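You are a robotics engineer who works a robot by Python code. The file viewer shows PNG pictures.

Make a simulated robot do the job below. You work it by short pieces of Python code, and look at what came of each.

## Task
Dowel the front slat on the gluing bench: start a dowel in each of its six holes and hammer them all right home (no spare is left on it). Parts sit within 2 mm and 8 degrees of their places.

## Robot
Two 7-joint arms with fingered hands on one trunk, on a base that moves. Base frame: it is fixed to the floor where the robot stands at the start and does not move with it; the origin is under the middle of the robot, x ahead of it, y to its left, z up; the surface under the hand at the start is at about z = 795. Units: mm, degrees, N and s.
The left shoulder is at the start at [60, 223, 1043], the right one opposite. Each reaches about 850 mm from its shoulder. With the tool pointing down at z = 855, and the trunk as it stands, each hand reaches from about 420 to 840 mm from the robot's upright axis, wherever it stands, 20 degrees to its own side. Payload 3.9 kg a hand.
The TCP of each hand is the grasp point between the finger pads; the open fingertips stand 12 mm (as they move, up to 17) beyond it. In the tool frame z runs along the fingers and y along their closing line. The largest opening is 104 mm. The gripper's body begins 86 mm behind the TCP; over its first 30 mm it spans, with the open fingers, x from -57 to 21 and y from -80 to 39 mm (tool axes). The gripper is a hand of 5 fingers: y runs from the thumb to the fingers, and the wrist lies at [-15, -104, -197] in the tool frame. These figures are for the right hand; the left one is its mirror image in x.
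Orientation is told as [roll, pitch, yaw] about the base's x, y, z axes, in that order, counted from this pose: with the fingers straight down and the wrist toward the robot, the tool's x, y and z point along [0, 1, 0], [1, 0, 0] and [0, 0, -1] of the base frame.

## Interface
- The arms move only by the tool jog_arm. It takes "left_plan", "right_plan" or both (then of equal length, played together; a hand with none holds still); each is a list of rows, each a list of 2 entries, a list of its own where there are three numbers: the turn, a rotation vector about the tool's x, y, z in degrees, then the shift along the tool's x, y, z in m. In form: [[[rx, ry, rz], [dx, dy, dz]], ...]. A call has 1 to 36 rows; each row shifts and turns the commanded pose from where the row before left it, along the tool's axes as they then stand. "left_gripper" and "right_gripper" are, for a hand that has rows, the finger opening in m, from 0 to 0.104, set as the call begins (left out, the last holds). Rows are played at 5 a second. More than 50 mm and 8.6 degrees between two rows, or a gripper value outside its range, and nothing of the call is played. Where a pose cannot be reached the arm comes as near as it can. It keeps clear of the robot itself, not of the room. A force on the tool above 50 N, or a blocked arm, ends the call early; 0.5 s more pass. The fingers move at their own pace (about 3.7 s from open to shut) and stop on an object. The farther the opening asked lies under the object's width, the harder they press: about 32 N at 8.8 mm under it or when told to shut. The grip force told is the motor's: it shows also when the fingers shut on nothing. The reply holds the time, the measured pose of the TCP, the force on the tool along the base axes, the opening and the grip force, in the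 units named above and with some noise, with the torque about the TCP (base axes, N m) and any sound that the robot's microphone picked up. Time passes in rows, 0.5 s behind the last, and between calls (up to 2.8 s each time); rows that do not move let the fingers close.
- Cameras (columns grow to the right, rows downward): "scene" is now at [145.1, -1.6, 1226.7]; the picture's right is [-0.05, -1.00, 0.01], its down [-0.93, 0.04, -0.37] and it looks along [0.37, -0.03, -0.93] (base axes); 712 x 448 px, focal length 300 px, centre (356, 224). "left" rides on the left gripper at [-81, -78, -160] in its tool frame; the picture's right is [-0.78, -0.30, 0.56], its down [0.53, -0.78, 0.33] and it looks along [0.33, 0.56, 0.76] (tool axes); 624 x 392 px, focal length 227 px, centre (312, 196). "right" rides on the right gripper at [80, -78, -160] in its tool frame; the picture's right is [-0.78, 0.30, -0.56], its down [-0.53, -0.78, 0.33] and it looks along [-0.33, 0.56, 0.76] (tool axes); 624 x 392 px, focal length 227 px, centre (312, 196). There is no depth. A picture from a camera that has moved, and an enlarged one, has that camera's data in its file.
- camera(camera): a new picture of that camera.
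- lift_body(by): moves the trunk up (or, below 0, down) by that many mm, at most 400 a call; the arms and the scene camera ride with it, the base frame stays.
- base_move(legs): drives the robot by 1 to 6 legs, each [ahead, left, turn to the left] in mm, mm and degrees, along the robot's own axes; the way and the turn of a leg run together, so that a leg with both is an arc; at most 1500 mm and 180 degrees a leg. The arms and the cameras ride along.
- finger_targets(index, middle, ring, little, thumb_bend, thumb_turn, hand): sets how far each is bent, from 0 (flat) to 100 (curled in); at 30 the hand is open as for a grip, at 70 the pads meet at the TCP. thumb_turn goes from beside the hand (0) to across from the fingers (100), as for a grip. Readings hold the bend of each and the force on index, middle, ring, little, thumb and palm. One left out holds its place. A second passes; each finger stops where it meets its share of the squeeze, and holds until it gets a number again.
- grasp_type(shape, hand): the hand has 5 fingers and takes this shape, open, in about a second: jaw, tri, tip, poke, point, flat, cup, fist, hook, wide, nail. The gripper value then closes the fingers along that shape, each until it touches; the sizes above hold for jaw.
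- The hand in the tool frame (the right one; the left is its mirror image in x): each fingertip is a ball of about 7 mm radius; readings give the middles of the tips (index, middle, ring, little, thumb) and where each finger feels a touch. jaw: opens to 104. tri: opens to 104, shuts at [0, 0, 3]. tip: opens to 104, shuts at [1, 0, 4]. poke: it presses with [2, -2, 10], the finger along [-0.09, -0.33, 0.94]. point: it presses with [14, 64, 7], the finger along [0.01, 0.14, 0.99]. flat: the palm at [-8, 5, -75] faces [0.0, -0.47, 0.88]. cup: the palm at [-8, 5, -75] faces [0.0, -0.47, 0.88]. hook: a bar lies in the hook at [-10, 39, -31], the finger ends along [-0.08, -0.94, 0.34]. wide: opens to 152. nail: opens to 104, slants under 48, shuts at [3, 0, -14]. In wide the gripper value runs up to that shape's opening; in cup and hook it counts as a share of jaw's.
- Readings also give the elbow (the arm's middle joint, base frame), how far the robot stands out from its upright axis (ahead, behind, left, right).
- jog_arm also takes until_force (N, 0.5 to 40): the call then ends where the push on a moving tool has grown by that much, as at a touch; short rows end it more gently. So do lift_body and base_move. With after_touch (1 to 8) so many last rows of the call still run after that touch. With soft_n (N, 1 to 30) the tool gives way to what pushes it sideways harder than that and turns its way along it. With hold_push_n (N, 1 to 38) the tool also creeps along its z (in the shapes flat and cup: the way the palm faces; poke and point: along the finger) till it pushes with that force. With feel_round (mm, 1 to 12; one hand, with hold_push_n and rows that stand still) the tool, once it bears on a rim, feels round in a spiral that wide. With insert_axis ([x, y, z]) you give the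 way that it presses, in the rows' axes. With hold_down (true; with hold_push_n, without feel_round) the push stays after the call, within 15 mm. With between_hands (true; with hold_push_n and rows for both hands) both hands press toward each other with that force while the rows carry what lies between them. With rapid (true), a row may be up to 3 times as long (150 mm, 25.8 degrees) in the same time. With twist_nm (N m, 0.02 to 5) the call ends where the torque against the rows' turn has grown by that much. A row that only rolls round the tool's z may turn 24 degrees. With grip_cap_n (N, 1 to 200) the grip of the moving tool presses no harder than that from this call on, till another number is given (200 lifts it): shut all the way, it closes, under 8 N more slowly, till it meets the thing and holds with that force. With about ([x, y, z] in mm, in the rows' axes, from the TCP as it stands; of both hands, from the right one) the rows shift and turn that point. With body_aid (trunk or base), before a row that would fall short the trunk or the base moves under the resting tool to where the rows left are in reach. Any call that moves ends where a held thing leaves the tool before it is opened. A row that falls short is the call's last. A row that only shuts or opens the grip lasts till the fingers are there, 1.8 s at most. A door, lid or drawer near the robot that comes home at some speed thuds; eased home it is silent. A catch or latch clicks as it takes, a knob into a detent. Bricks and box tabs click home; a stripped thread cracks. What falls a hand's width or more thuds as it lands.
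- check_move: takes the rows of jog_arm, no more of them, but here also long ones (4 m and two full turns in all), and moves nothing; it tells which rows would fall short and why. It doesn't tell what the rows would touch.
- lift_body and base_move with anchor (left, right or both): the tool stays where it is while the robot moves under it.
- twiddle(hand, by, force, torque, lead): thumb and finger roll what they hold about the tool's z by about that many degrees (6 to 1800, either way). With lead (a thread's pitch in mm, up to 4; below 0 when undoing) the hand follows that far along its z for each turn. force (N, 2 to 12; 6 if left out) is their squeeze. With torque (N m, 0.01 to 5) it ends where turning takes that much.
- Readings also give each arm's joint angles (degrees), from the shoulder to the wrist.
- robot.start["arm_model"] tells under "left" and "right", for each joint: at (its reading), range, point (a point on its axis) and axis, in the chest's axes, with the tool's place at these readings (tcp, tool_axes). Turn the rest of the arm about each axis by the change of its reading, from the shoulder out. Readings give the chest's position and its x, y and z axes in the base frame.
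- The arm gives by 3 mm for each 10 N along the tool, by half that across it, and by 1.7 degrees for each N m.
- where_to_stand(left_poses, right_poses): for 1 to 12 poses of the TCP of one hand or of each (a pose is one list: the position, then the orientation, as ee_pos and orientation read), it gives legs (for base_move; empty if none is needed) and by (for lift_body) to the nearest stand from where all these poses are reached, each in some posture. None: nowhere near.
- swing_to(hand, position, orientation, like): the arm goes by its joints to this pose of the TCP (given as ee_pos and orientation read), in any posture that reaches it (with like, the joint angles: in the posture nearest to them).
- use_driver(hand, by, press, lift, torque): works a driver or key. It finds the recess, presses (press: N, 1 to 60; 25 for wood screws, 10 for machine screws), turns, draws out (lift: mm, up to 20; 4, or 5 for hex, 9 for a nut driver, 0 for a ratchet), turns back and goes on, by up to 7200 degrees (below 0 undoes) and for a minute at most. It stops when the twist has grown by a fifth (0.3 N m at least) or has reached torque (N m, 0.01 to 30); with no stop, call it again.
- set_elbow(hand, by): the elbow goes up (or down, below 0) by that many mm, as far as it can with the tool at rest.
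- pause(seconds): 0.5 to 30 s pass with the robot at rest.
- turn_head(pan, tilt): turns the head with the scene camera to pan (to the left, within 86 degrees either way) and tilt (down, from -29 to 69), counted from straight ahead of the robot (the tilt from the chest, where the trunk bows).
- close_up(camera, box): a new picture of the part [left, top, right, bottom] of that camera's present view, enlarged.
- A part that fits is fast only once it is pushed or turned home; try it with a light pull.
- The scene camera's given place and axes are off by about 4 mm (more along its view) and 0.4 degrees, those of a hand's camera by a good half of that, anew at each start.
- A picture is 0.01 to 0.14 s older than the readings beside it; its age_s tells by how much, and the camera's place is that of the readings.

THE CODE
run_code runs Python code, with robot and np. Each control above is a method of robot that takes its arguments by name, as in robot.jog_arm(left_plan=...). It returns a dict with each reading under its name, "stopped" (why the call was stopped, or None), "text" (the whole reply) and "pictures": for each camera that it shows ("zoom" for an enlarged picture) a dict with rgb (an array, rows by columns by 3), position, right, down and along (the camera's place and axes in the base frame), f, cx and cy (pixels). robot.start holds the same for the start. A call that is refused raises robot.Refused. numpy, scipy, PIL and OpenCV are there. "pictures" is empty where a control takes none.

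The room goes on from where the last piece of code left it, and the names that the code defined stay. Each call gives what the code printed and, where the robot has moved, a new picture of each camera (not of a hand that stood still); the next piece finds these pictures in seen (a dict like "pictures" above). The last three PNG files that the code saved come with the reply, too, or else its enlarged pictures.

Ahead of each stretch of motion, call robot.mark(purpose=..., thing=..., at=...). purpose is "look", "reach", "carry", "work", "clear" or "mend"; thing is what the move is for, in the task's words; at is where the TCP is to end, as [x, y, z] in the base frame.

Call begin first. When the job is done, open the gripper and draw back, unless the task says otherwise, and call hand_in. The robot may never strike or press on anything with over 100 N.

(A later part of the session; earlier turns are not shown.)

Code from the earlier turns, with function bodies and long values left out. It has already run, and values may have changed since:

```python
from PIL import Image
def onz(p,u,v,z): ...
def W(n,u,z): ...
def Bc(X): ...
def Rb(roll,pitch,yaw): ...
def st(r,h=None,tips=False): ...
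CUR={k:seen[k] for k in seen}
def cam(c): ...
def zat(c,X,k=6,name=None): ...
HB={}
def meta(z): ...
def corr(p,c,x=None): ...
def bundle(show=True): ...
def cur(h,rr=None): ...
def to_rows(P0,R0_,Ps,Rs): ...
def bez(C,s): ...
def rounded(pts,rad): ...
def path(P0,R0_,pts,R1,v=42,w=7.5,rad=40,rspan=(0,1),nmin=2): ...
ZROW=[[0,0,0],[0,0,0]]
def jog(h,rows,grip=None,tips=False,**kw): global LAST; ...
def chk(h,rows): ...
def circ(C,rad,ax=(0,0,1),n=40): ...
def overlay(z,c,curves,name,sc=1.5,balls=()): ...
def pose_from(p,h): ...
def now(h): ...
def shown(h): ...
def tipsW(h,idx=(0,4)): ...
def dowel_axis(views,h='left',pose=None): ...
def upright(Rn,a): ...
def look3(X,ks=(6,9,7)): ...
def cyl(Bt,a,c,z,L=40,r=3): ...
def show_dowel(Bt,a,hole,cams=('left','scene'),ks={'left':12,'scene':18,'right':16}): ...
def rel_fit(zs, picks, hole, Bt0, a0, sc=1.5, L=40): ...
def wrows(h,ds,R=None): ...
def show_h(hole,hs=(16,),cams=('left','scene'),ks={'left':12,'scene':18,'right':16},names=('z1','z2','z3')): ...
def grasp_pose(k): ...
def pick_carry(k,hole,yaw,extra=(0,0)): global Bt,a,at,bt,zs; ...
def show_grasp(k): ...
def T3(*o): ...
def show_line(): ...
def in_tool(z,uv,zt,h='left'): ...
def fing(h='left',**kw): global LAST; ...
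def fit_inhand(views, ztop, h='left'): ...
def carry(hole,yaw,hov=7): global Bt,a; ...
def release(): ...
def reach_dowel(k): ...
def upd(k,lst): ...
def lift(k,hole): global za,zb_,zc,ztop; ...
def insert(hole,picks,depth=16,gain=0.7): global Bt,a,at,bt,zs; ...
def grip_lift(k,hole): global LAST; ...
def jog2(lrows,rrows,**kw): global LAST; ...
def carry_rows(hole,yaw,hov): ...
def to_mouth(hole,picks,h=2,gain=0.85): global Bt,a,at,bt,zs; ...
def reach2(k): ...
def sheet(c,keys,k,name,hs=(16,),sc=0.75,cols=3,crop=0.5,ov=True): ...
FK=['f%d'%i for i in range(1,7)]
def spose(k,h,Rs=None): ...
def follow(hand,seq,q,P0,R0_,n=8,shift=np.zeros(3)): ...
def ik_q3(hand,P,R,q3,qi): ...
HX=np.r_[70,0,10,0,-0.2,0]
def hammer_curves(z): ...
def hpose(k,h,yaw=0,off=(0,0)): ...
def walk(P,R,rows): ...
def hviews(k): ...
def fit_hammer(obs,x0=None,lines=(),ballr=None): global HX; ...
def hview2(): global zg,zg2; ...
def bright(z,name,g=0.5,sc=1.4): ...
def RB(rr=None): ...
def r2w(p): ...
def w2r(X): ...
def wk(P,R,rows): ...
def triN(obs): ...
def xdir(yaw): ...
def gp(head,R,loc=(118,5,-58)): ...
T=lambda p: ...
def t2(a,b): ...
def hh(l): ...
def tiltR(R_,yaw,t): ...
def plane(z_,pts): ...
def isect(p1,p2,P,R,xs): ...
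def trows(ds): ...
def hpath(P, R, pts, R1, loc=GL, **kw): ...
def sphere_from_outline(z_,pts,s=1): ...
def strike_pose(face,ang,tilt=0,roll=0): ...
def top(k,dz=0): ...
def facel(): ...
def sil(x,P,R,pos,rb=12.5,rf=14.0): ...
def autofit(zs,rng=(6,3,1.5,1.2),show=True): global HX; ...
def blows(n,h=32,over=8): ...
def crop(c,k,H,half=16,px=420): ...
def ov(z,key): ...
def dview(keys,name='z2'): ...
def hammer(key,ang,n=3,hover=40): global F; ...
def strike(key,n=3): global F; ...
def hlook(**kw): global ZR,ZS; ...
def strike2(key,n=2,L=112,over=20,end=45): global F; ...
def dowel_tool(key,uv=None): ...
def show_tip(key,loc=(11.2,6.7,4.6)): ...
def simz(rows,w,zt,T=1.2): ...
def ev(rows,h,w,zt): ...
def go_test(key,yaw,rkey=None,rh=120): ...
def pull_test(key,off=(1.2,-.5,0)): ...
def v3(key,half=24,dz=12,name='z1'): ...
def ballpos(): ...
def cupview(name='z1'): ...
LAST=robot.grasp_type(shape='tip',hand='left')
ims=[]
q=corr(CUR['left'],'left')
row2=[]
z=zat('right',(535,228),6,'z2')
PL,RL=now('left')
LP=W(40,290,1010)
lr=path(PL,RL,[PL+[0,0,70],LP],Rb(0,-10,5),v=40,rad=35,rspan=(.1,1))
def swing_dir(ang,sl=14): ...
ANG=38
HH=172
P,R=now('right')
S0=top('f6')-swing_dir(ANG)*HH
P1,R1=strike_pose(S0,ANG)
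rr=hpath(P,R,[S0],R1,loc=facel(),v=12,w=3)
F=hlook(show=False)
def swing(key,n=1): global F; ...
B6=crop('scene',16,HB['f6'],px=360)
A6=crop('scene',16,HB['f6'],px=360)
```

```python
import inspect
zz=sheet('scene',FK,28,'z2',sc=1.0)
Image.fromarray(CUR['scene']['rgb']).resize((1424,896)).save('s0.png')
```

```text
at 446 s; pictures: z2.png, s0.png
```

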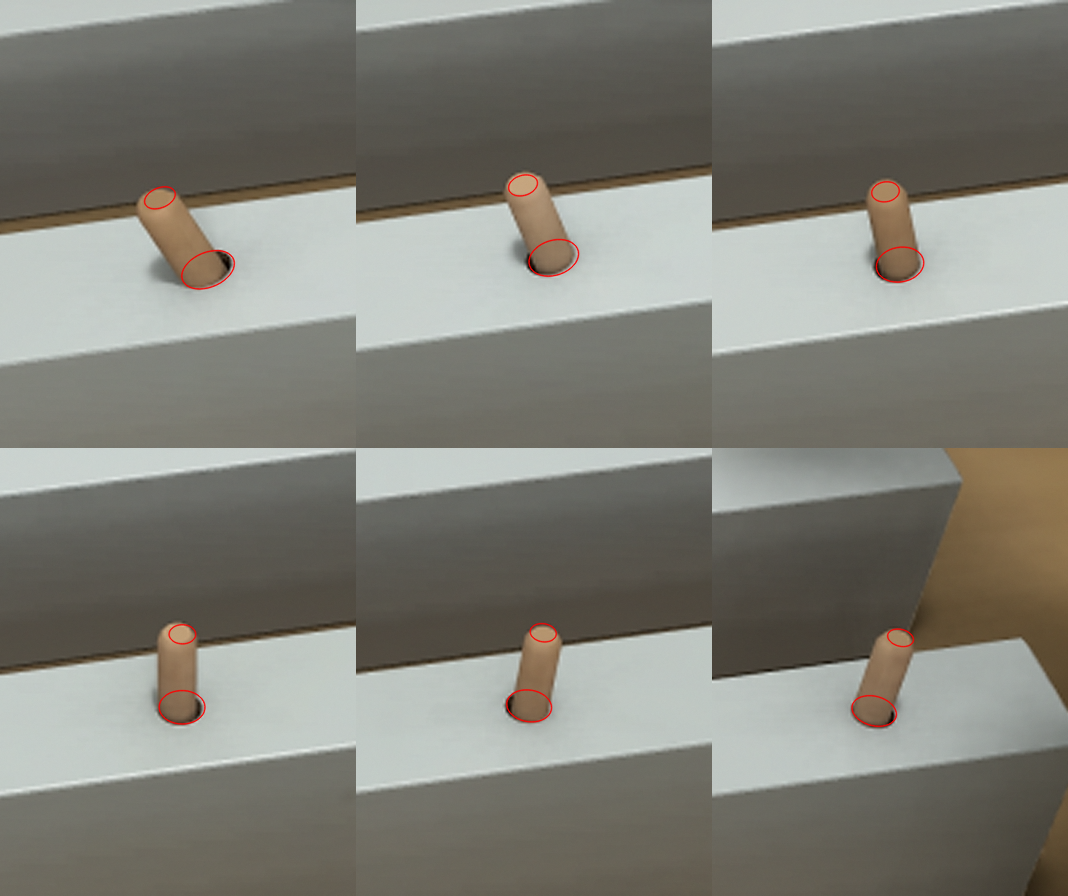

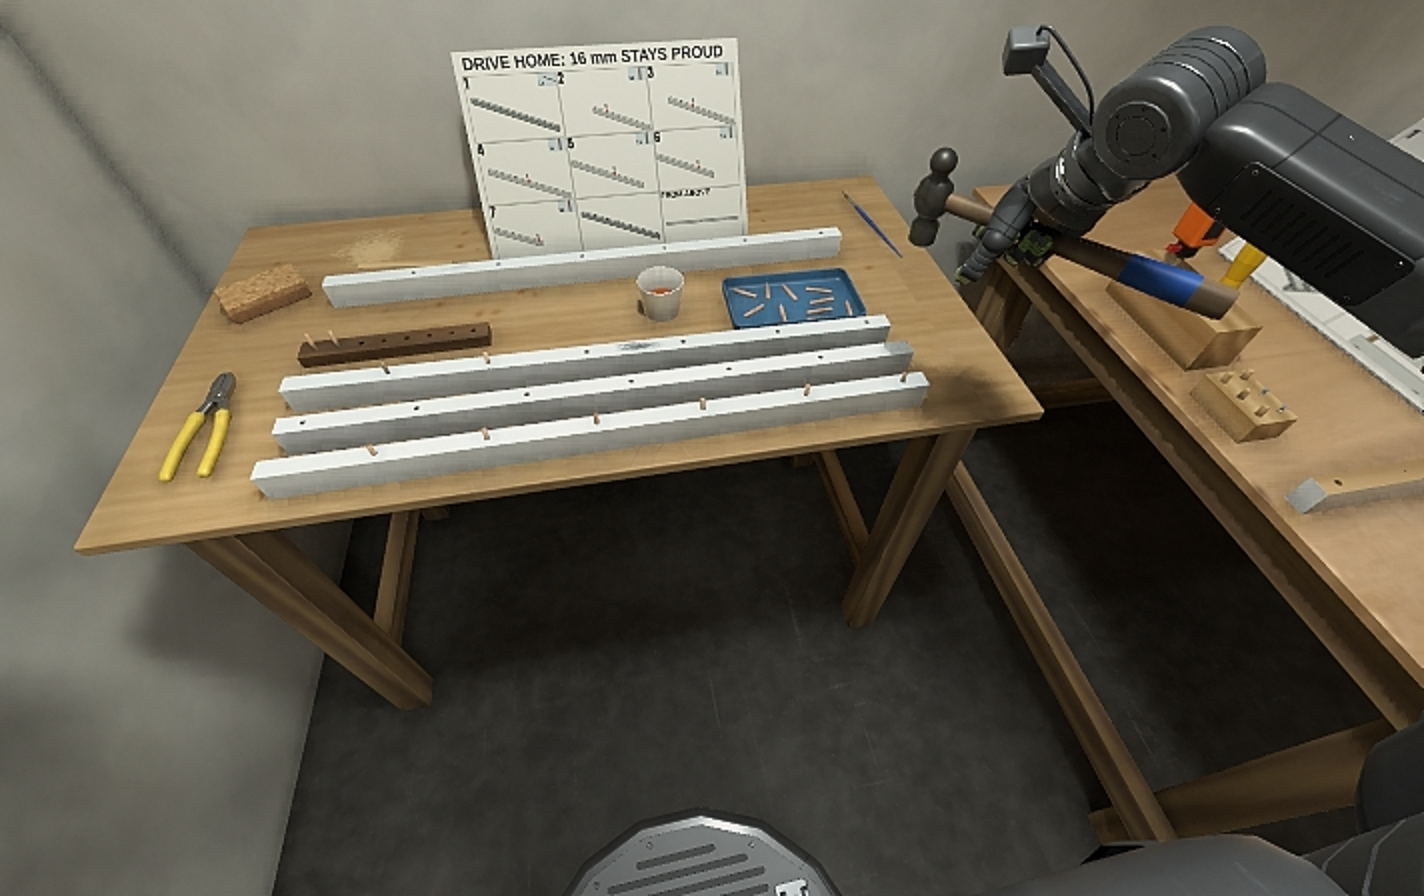

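```python
for h in [172,177,182,187,192]:
    print(h,ev([-100,-149,149,70,30,0],h,9.3,.7))
for h in [150,160,170,180]:
    print('b',h,ev([-120,-149,149,90,30,0],h+15,9.3,.7))
print(ev([-112,0,45,45,22],92,9.3,.7))
print(Bc(F))
```

```text
172 over  28.5 v  559 end  0.2
177 over  23.5 v  517 end  0.2
182 over  18.5 v  466 end  0.2
187 over  13.5 v  401 end  0.2
192 over   8.5 v  319 end  0.2
b 150 over  56.2 v  711 end  0.2
b 160 over  46.2 v  678 end  0.2
b 170 over  36.2 v  627 end  0.2
b 180 over  26.2 v  550 end  0.2
over  19.5 v  269 end  1.5
[ 233.18 -518.01 1016.25]
at 446 s; pictures: none, as the robot has not moved
```

```python
def swing_dir(ang,sl=0):
    x=W(np.cos(np.radians(ang)),np.sin(np.radians(ang)),0);return -np.sin(np.radians(sl))*x-np.array([0,0,np.cos(np.radians(sl))])
HH=180
def over(key):
    global F
    S0=top(key)-swing_dir(ANG)*HH;P1,R1=strike_pose(S0,ANG)
    rows=hpath(*now('right'),[S0],R1,loc=facel(),v=38,w=5)
    c=robot.check_move(right_plan=rows)['text'];assert c.startswith('every row'),c
    robot.mark(purpose='carry',thing='hammer',at=P1.tolist())
    jog('right',rows);F=hlook(show=False)
over('f5');swing('f5',1)
zz=sheet('scene',FK,28,'z2',sc=1.0)
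```

```text
t 447.1 stopped: None
  right B [ 135.34 -424.22 1035.6 ] ori [ 23.7  12.8 -39.8] F [-0.65  0.26 -4.5 ] M [0.01 0.14 0.04] w 39.9 gf 15.9 q [88.6, 61.7, -72.7, 109.9, 67.9, -83.0, 97.9]
  extra {'right_touch': [[11.8, 17.2, -49.1], [-9.8, -0.3, -57.6], [-27.0, -8.3, -66.8], [-43.2, 5.4, -65.9], None], "right joints allow a turn about the tool's z of": [110.0, -230.0]}
head [ 72.25  23.95 -29.57] face world [ 197.93 -407.71 1032.93] face dir [-0.01  0.   -1.  ] handle [ 0.78  0.62 -0.  ] rms 0.53
t 448.9 stopped: None
  right B [ 144.05 -421.74 1037.  ] ori [ 24.   12.8 -39.5] F [ 1.32  0.34 -3.5 ] M [ 0.1   0.11 -0.01] w 39.8 gf 9.3 q [89.1, 60.5, -73.1, 108.2, 68.0, -82.6, 97.4]
   tips [[4.7, -5.1, -58.0], [-10.5, -7.0, -56.4], [-23.7, -9.6, -62.8], [-34.0, -17.5, -70.3], [-0.7, -20.5, -6.7]] ff [10.9, 1.1, 3.4, 0.9, 0.0, 2.3] bend [100.0, 100.0, 100.0, 100.0, 50.0, 100.0]
  extra {'right_touch': [[11.8, 16.6, -48.3], [-10.6, -1.9, -58.8], [-26.3, -7.8, -61.5], [-43.3, 4.5, -65.0], None], "right joints allow a turn about the tool's z of": [110.0, -220.0]}
head [ 65.05  20.3  -35.07] face world [ 197.41 -407.28 1038.64] face dir [ 0.01  0.02 -1.  ] handle [0.78 0.63 0.02] rms 0.35
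at 449 s; pictures: scene, right, z1.png, z2.png
```

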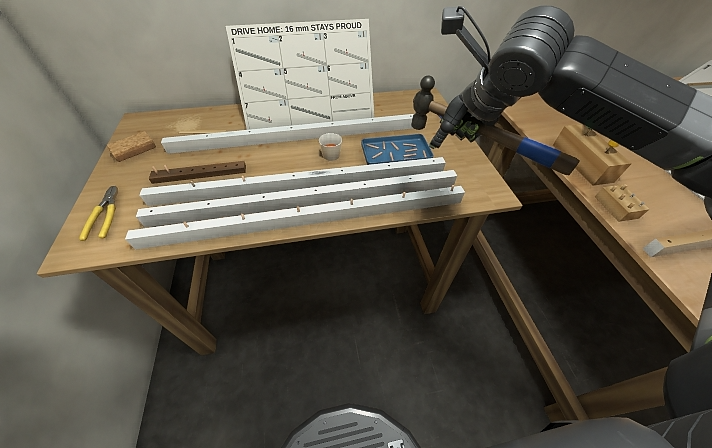

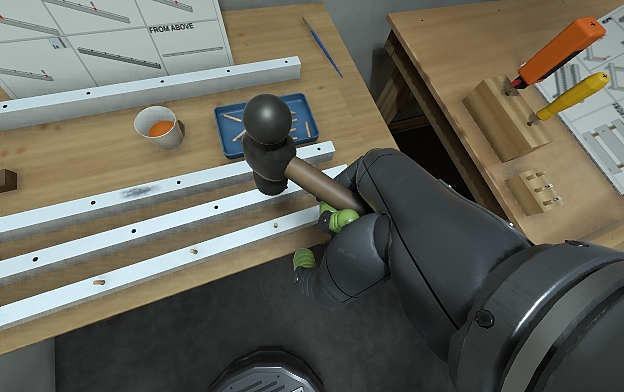

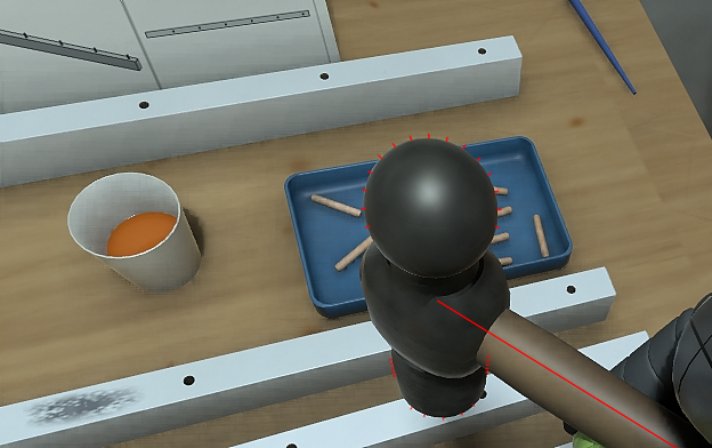

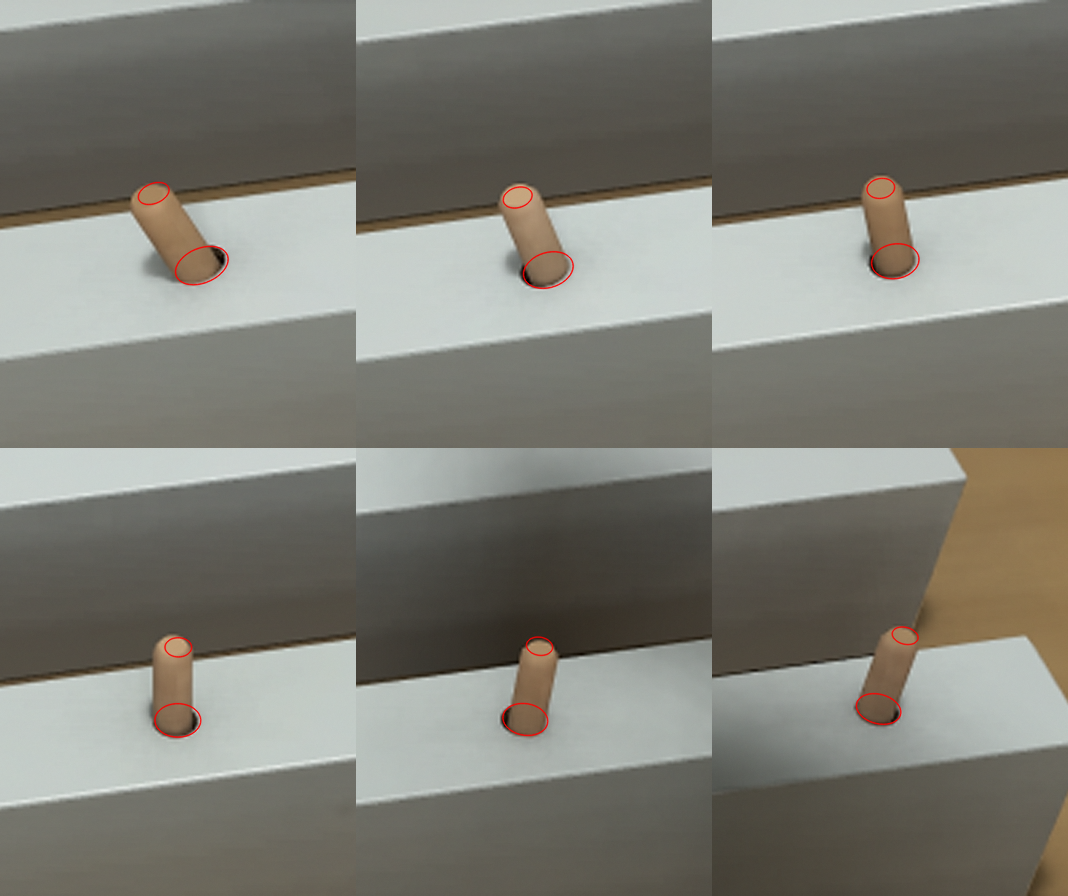

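```python
print(LAST['text'])
P,R=now('right')
for nm,p in [('thumb',[-0.7,-20.5,-6.7]),('idx tip',[4.7,-5.1,-58]),('idx pip',[10,35,-25]),('idx dip',[8,0,-22]),('idx mcp',[14,38,-65])]:
    print(nm,Bc(P+R@np.array(p))-Bc(F))
z=zat('scene',P+R@np.array([20,10,-30]),5,None);Image.fromarray(bright(z)['rgb'] if isinstance(bright(z),dict) else bright(z)).save('z1.png')
```

```text
time_s: 448.9
left_ee_pos: [-69.7, 284.7, 1009.8]
left_orientation: [0.0, -10.2, 26.3]
left_ft_force: [-0.2, -0.5, 0.4]
left_moment: [0.02, 0.0, -0.01]
left_gripper_width: 16.3
left_finger_force: 0.1
left_shape: tip
left_bend: [62.0, 93.0, 95.0, 97.0, 63.0, 100.0]
left_finger forces: [0.0, 0.1, 0.0, 0.0, 0.0, 0.0]
left_fingertips: [[0.0, 15.3, 4.8], [7.9, -4.3, -48.4], [25.2, -6.4, -54.8], [35.9, -9.2, -62.8], [0.3, -17.3, 3.2]]
left_joint angles: [128.4, 97.4, -118.1, 119.0, 66.7, -56.7, 31.8]
left_elbow: [-496.5, 217.0, 1138.9]
right_ee_pos: [288.6, -339.6, 1037.0]
right_orientation: [24.0, 12.8, -18.0]
right_ft_force: [1.1, 0.8, -3.5]
right_moment: [0.05, 0.14, -0.01]
right_gripper_width: 39.8
right_finger_force: 9.3
right_shape: fingers
right_bend: [100.0, 100.0, 100.0, 100.0, 50.0, 100.0]
right_finger forces: [10.9, 1.1, 3.4, 0.9, 0.0, 2.3]
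right_fingertips: [[4.7, -5.1, -58.0], [-10.5, -7.0, -56.4], [-23.7, -9.6, -62.8], [-34.0, -17.5, -70.3], [-0.7, -20.5, -6.7]]
right_touch: [[11.8, 16.6, -48.3], [-10.6, -1.9, -58.8], [-26.3, -7.8, -61.5], [-43.3, 4.5, -65.0], -]
right_joint angles: [89.1, 60.5, -73.1, 108.2, 68.0, -82.6, 97.4]
right_elbow: [79.9, -683.3, 1158.8]
right joints allow a turn about the tool's z of: [110.0, -220.0]
trunk travel left (down, up): [-279.0, 112.0]
robot x, y, heading: [-294.2, -297.2, 22.5]
stands out: [556.0, 379.0, 615.0, 571.0]
chest position: [-312.1, -301.6, 1163.5]
chest axes: [[0.9232, 0.3814, -0.0474], [-0.3818, 0.9242, -0.0003], [0.0437, 0.0184, 0.9989]]
head pan, tilt: [-12.1, 48.0]
thumb [-71.13  -5.62   8.47]
idx tip [-61.3  -34.4   52.89]
idx pip [-24.36 -41.33  16.66]
idx dip [-51.63 -19.52  20.98]
idx mcp [-23.59 -58.3   53.22]
Traceback (most recent call last):
  File "code206", line 5, in <module>
    z=zat('scene',P+R@np.array([20,10,-30]),5,None);Image.fromarray(bright(z)['rgb'] if isinstance(bright(z),dict) else bright(z)).save('z1.png')
                                                                                                   ~~~~~~^^^
TypeError: bright() missing 1 required positional argument: 'name'
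at 449 s; pictures: 1943_zoom.png
```

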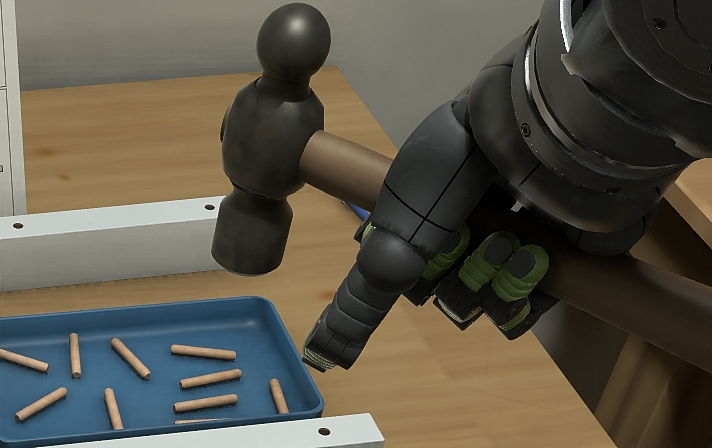

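```python
HH=189
over('f4');swing('f4',1)
zz=sheet('scene',FK,28,'z2',sc=1.0)
```

```text
t 451.3 stopped: None
  right B [ 142.9 -290.7 1038.6] ori [ 22.7  12.6 -41. ] F [ 0.28 -0.11 -4.3 ] M [0.07 0.13 0.02] w 39.9 gf 12.4 q [92.0, 40.9, -76.0, 107.7, 63.4, -92.5, 114.7]
  extra {'right_touch': [[12.2, 17.4, -50.4], [-11.2, -1.8, -57.8], [-25.8, -6.7, -66.6], [-42.8, 6.2, -65.2], None], "right joints allow a turn about the tool's z of": [80.0, -250.0]}
head [ 64.91  19.79 -35.47] face world [ 196.54 -277.91 1037.82] face dir [-0.01  0.   -1.  ] handle [ 0.79  0.62 -0.  ] rms 0.28
t 453.1 stopped: None
  right B [ 144.11 -288.17 1041.3 ] ori [ 22.7  12.6 -41. ] F [-0.06  0.67 -3.9 ] M [ 0.06  0.1  -0.04] w 40.0 gf 8.8 q [92.1, 40.2, -75.9, 107.0, 63.4, -92.6, 114.6]
   tips [[4.7, -5.1, -58.0], [-10.5, -6.2, -56.7], [-24.8, -9.8, -62.7], [-34.0, -17.5, -70.3], [-0.7, -20.5, -6.7]] ff [10.4, 0.9, 3.4, 0.8, 0.0, 2.4] bend [100.0, 100.0, 99.0, 100.0, 50.0, 100.0]
  extra {'right_touch': [[11.6, 17.0, -51.5], [-10.1, -1.6, -58.8], [-27.5, -9.0, -60.4], [-42.6, 4.0, -63.9], None], "right joints allow a turn about the tool's z of": [80.0, -250.0]}
head [ 62.13  17.73 -37.79] face world [ 195.5  -273.22 1043.72] face dir [-0.03  0.05 -1.  ] handle [0.78 0.62 0.01] rms 0.3
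at 453 s; pictures: scene, right, z1.png, z2.png
```

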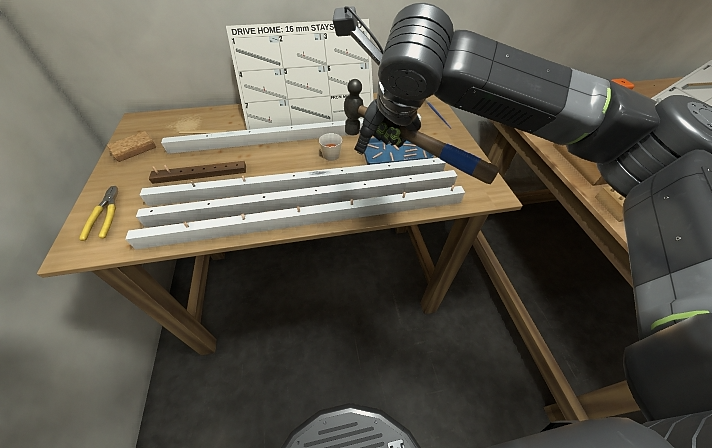

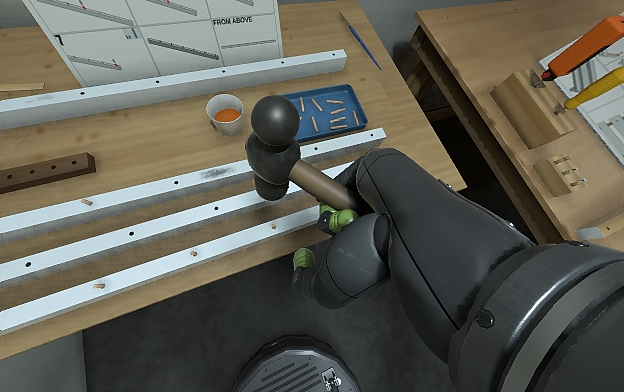

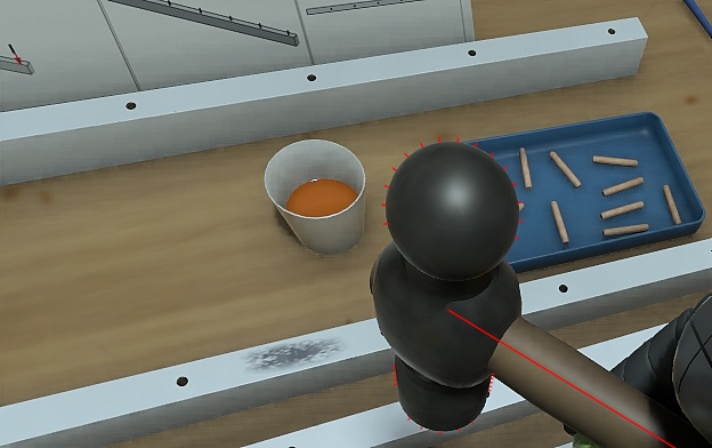

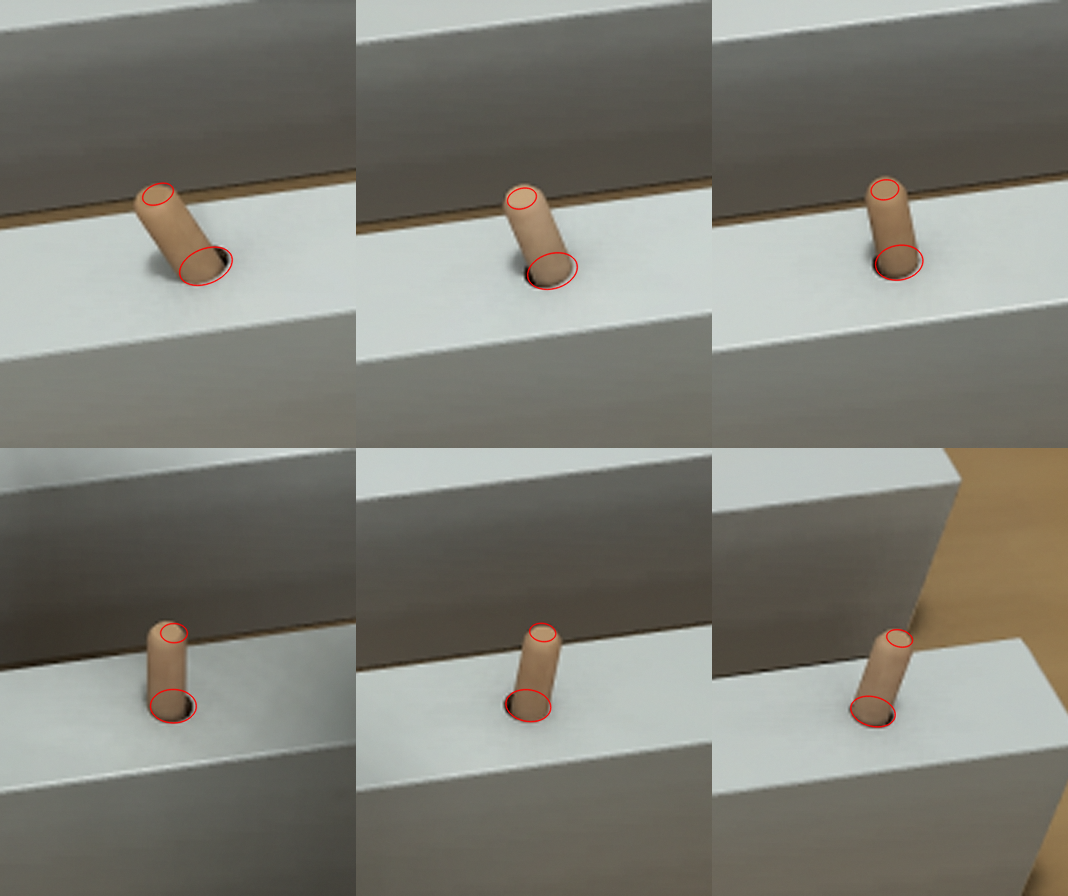

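```python
HH=190
over('f3');swing('f3',1)
zz=sheet('scene',FK,28,'z2',sc=1.0)
```

```text
t 454.8 stopped: None
  right B [ 147.09 -162.73 1040.6 ] ori [ 21.4   9.3 -41.6] F [-0.22 -0.02 -4.6 ] M [0.02 0.05 0.01] w 40.0 gf 11.8 q [94.4, 18.4, -79.8, 96.8, 58.7, -98.3, 124.4]
  extra {'right_touch': [[12.2, 17.3, -51.2], [-6.9, -2.3, -58.8], [-26.8, -6.4, -62.8], [-43.7, 4.9, -64.2], None], "right joints allow a turn about the tool's z of": [70.0, -260.0]}
head [ 62.18  17.52 -37.94] face world [ 198.1  -147.52 1043.78] face dir [ 0.01 -0.01 -1.  ] handle [0.79 0.62 0.  ] rms 0.19
t 456.4 stopped: None
  right B [ 149.53 -159.28 1035.9 ] ori [ 21.4   9.3 -41.6] F [-0.52 -0.23 -3.8 ] M [0.05 0.07 0.02] w 40.0 gf 9.0 q [94.3, 17.8, -79.9, 96.0, 58.3, -98.2, 124.3]
   tips [[4.7, -5.1, -58.0], [-9.7, -6.7, -57.5], [-25.1, -9.3, -62.1], [-34.0, -17.5, -70.3], [-0.7, -20.5, -6.7]] ff [10.4, 2.0, 2.8, 0.6, 0.0, 2.0] bend [100.0, 100.0, 100.0, 100.0, 50.0, 100.0]
  extra {'right_touch': [[12.4, 17.0, -50.6], [-10.4, -1.6, -58.7], [-28.0, -8.9, -59.5], [-43.0, 4.7, -64.4], None], "right joints allow a turn about the tool's z of": [70.0, -90.0]}
head [ 58.94  16.5  -39.46] face world [ 197.98 -149.84 1040.02] face dir [ 0.03 -0.04 -1.  ] handle [0.78 0.62 0.  ] rms 0.32
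at 456 s; pictures: scene, right, z1.png, z2.png
```

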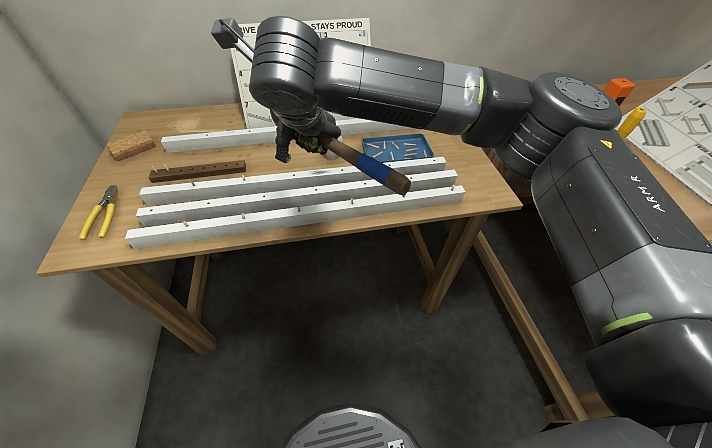

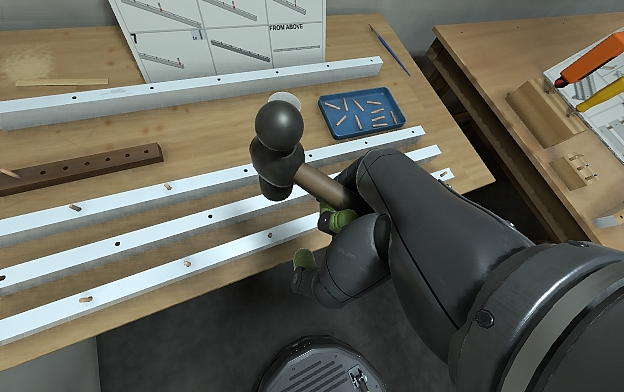

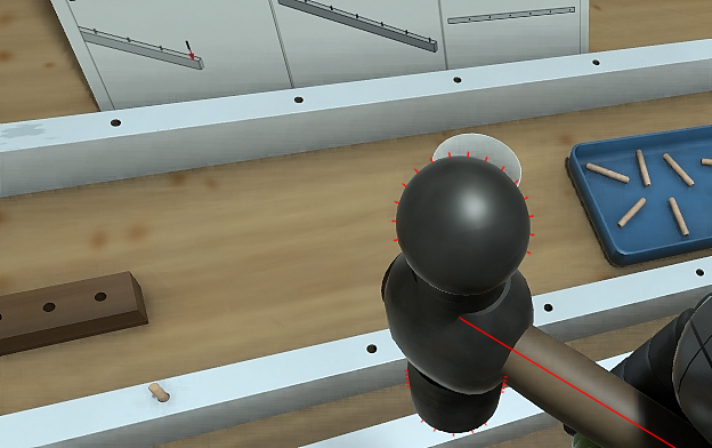

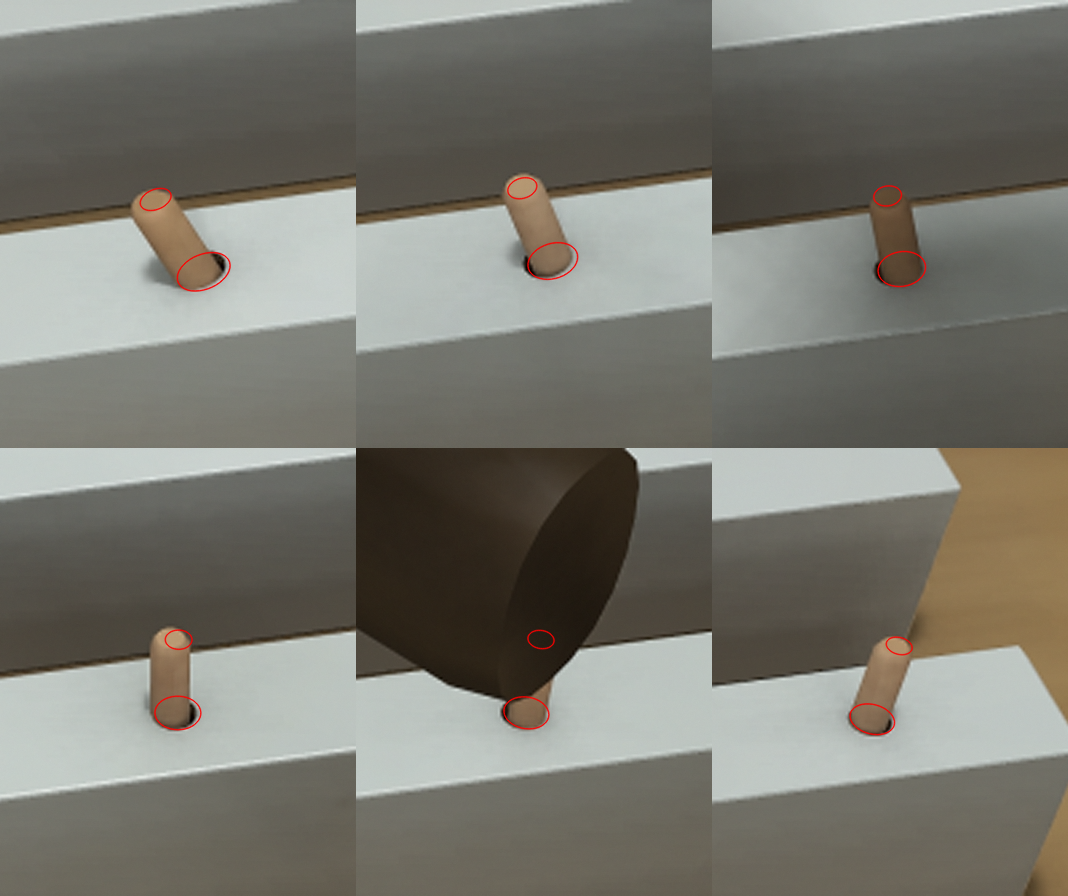

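```python
ANG=43
over('f2');swing('f2',1)
zz=sheet('scene',FK,28,'z2',sc=1.0)
for a in [43,48,54]:
    S0=top('f1',HH);P1,R1=strike_pose(S0,a);chk('right',hpath(*now('right'),[S0],R1,loc=facel(),v=38,w=5))
```

```text
t 458.0 stopped: None
  right B [ 150.31  -33.41 1040.7 ] ori [ 21.6  11.9 -36.8] F [-0.39 -0.71 -4.8 ] M [0.06 0.09 0.01] w 40.0 gf 10.4 q [96.5, -1.3, -81.6, 76.4, 60.4, -93.2, 121.8]
  extra {'right_touch': [[11.3, 17.1, -49.4], [-11.6, -1.1, -59.3], [-27.0, -6.6, -61.8], [-42.1, 5.3, -65.2], None], "right joints allow a turn about the tool's z of": [60.0, -90.0]}
head [ 58.77  16.61 -39.15] face world [ 197.77  -19.95 1042.76] face dir [-0.   -0.01 -1.  ] handle [ 0.73  0.68 -0.01] rms 0.3
t 459.6 stopped: None
  right B [ 150.99  -35.51 1038.9 ] ori [ 21.7  12.4 -37. ] F [-0.89 -0.08 -4.4 ] M [0.01 0.09 0.  ] w 40.1 gf 9.6 q [96.1, -0.9, -81.2, 76.4, 60.4, -93.1, 121.6]
   tips [[4.7, -5.1, -58.0], [-8.6, -7.2, -58.2], [-24.3, -9.9, -61.9], [-34.0, -17.5, -70.3], [-0.7, -20.5, -6.7]] ff [10.3, 2.1, 3.0, 1.3, 0.0, 1.9] bend [100.0, 100.0, 100.0, 100.0, 50.0, 100.0]
  extra {'right_touch': [[11.9, 15.9, -49.9], [-10.1, -1.4, -59.0], [-28.5, -8.2, -59.8], [-42.2, 4.9, -64.2], None], "right joints allow a turn about the tool's z of": [60.0, -90.0]}
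head [ 56.85  15.42 -40.99] face world [ 197.25  -22.24 1044.33] face dir [-0.    0.01 -1.  ] handle [0.73 0.68 0.  ] rms 0.23
6 right hand would fall short: row 5, 6 (row 5: joint 2 at its end (1 is at the shoulder); short by 13.0 mm and 0.0 degrees; no clear posture reaches the last pose from here; it does with the base 100.0 mm ahead and 0.0 to the left; it does with the tool turned by [13.0, 6.0, 2.0] degrees about the base axes; with body_aid the robot looks for a place from which the rows are in reach)
right fingertips at the last pose, as now bent (base frame): [[106.0, 124.0, 1095.0], [100.0, 112.0, 1090.0], [92.0, 97.0, 1089.0], [83.0, 88.0, 1094.0], [86.0, 144.0, 1048.0]]
6 right hand would fall short: row 6 (row 6: joint 2 at its end (1 is at the shoulder); short by 7.0 mm and 0.0 degrees; no clear posture reaches the last pose from here; it does with the base 100.0 mm ahead and 0.0 to the left; it does with the tool turned by [13.0, 8.0, 2.0] degrees about the base axes; with body_aid the robot looks for a place from which the rows are in reach)
right fingertips at the last pose, as now bent (base frame): [[110.0, 121.0, 1095.0], [105.0, 109.0, 1090.0], [98.0, 93.0, 1089.0], [90.0, 83.0, 1094.0], [88.0, 139.0, 1048.0]]
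6 every row is in reach
right fingertips at the last pose, as now bent (base frame): [[116.0, 118.0, 1095.0], [112.0, 106.0, 1090.0], [107.0, 90.0, 1089.0], [100.0, 79.0, 1094.0], [92.0, 134.0, 1048.0]]
at 460 s; pictures: scene, right, z1.png, z2.png
```

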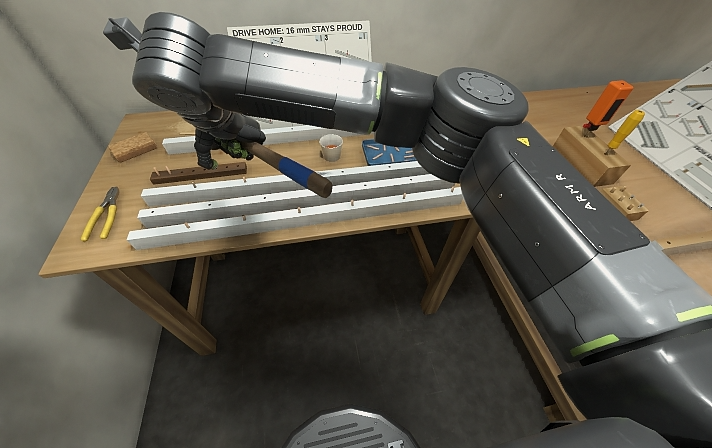

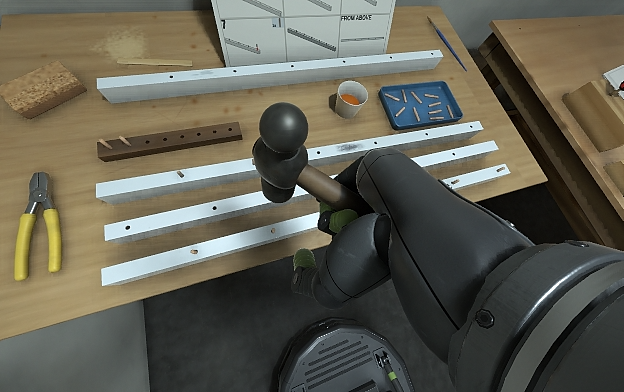

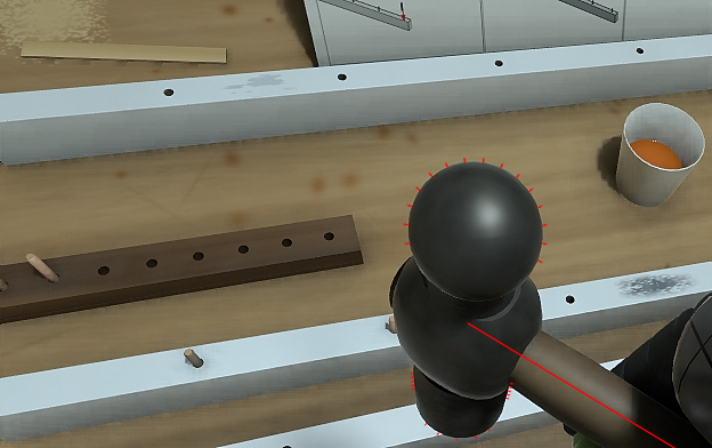

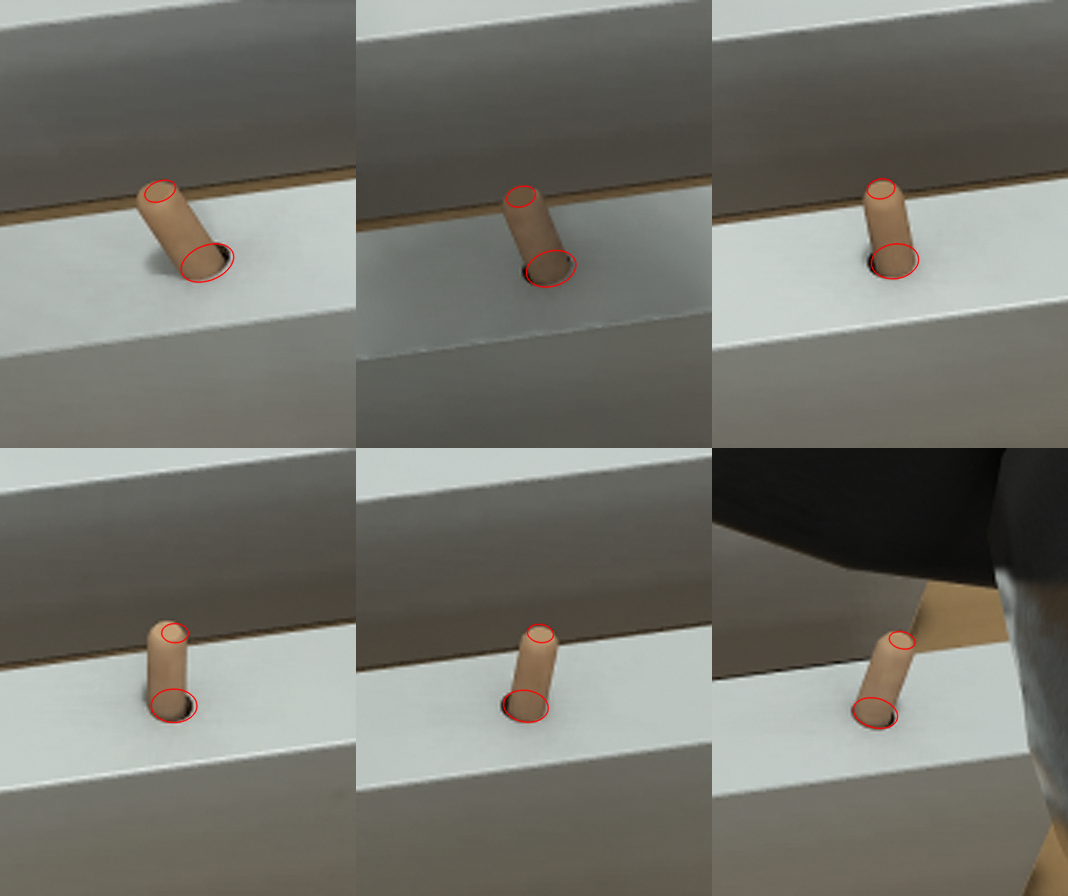

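```python
ANG=56;HH=191
over('f1');swing('f1',1)
zz=sheet('scene',FK,28,'z2',sc=1.0)
```

```text
t 461.3 stopped: None
  right B [ 153.57   84.28 1040.  ] ori [ 21.4  11.4 -24.5] F [ 0.33  0.3  -4.4 ] M [0.05 0.09 0.  ] w 40.1 gf 8.9 q [98.5, -21.3, -83.6, 47.7, 63.1, -81.2, 104.4]
  extra {'right_touch': [[10.9, 17.0, -49.3], None, [-28.1, -8.9, -60.4], [-43.3, 4.7, -64.9], None], "right joints allow a turn about the tool's z of": [0.0, -130.0]}
head [ 56.91  15.26 -40.92] face world [ 195.34  107.08 1044.1 ] face dir [ 0.01 -0.   -1.  ] handle [0.56 0.83 0.  ] rms 0.37
Traceback (most recent call last):
  File "code210", line 2, in <module>
    over('f1');swing('f1',1)
               ~~~~~^^^^^^^^
  File "code201", line 9, in swing
    rows=wrows('right',ds);c=robot.check_move(right_plan=rows)['text'];assert c.startswith('every row'),c
                                                                              ~~~~~~~~~~~~^^^^^^^^^^^^^
AssertionError: right hand would fall short: row 2 (row 2: joint 2 at its end (1 is at the shoulder); short by 50.0 mm and 0.0 degrees; another posture of the arm reaches the last pose; with body_aid the robot looks for a place from which the rows are in reach)
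right fingertips at the last pose, as now bent (base frame): [[120.0, 116.0, 1095.0], [115.0, 103.0, 1090.0], [112.0, 86.0, 1090.0], [105.0, 76.0, 1094.0], [96.0, 130.0, 1048.0]]
at 461 s; pictures: scene, right, 2033_zoom.png, 2034_zoom.png
```

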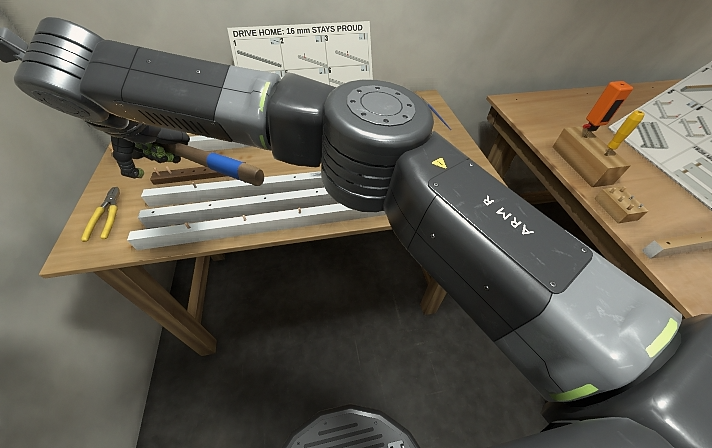

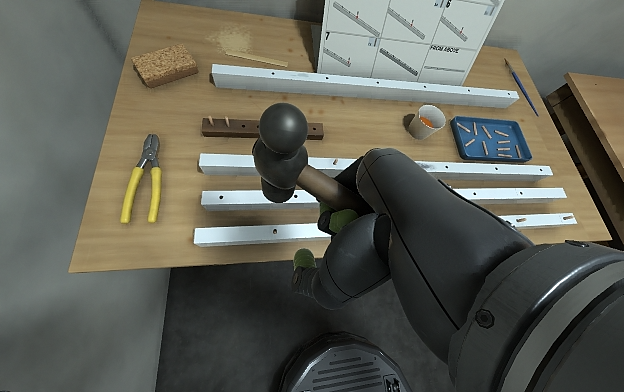

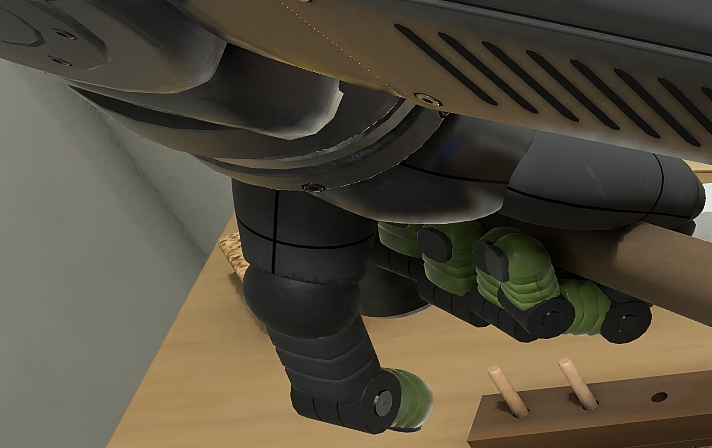

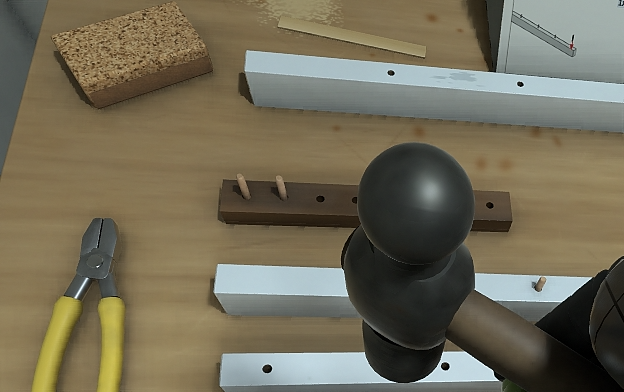

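```python
P,R=now('right');robot.mark(purpose='carry',thing='hammer',at=P.tolist())
LAST=robot.base_move(legs=[[130,0,0]],anchor='both');st(LAST,'right',True);print(LAST['robot x, y, heading'],LAST['stands out'],Bc(np.array(LAST['left_ee_pos'])),Bc(np.array(LAST['left_elbow'])))
F=hlook(show=False);print(Bc(top('f1',HH)-F))
```

```text
t 464.4 stopped: None
  right B [ 152.61   83.48 1039.5 ] ori [ 21.5  11.4 -24. ] F [ 0.44  1.12 -4.1 ] M [ 0.02  0.1  -0.01] w 40.1 gf 9.0 q [99.9, -16.1, -83.6, 80.0, 64.0, -93.6, 128.4]
   tips [[4.7, -5.1, -58.0], [-8.3, -7.9, -57.3], [-24.8, -9.7, -62.9], [-34.0, -17.5, -70.3], [-0.7, -20.5, -6.7]] ff [10.2, 0.2, 4.6, 1.3, 0.2, 1.6] bend [100.0, 99.0, 100.0, 100.0, 50.0, 100.0]
  extra {'right_touch': [[11.4, 17.1, -50.0], None, [-27.9, -9.0, -60.2], [-42.5, 5.2, -65.4], None]}
[-176.9, -246.4, 22.5] [455.0, 379.0, 576.0, 287.0] [  37.41  290.07 1009.1 ] [-375.67  340.15 1069.7 ]
head [ 56.86  15.43 -40.66] face world [ 192.43  108.55 1043.67] face dir [ 0.01 -0.   -1.  ] handle [0.55 0.83 0.  ] rms 0.3
[ 4.2  -3.66 -0.37]
at 464 s; pictures: scene, 2044_zoom.png, 2045_zoom.png
```

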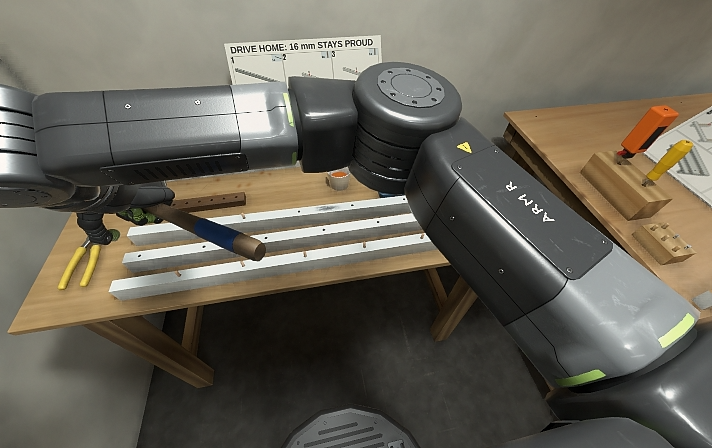

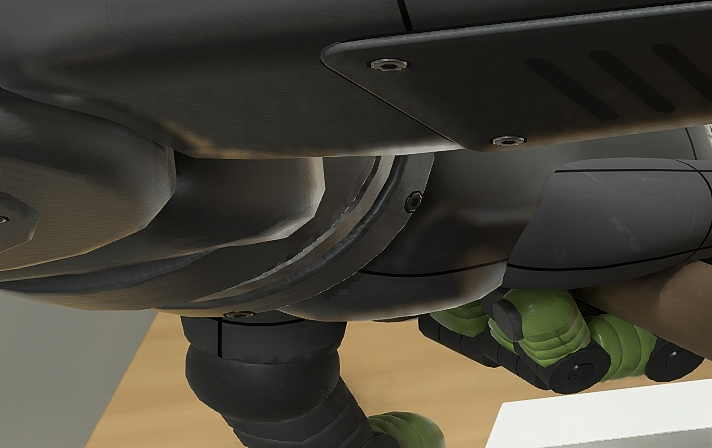

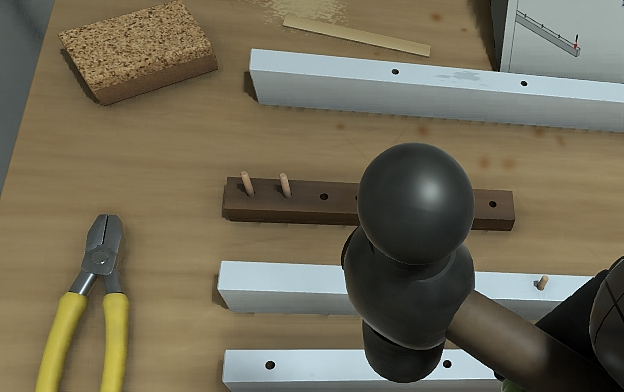

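```python
zz=sheet('scene',FK,20,'z2',sc=1.0)
P,R=now('right');d=top('f1',HH)-F
chk('right',wrows('right',[d,[0,0,-100],[0,0,-149],[0,0,149],[0,0,70]]))
```

```text
5 every row is in reach
right fingertips at the last pose, as now bent (base frame): [[121.0, 115.0, 1066.0], [116.0, 103.0, 1060.0], [114.0, 86.0, 1060.0], [107.0, 75.0, 1065.0], [97.0, 130.0, 1019.0]]
at 464 s; pictures: scene, z2.png
```

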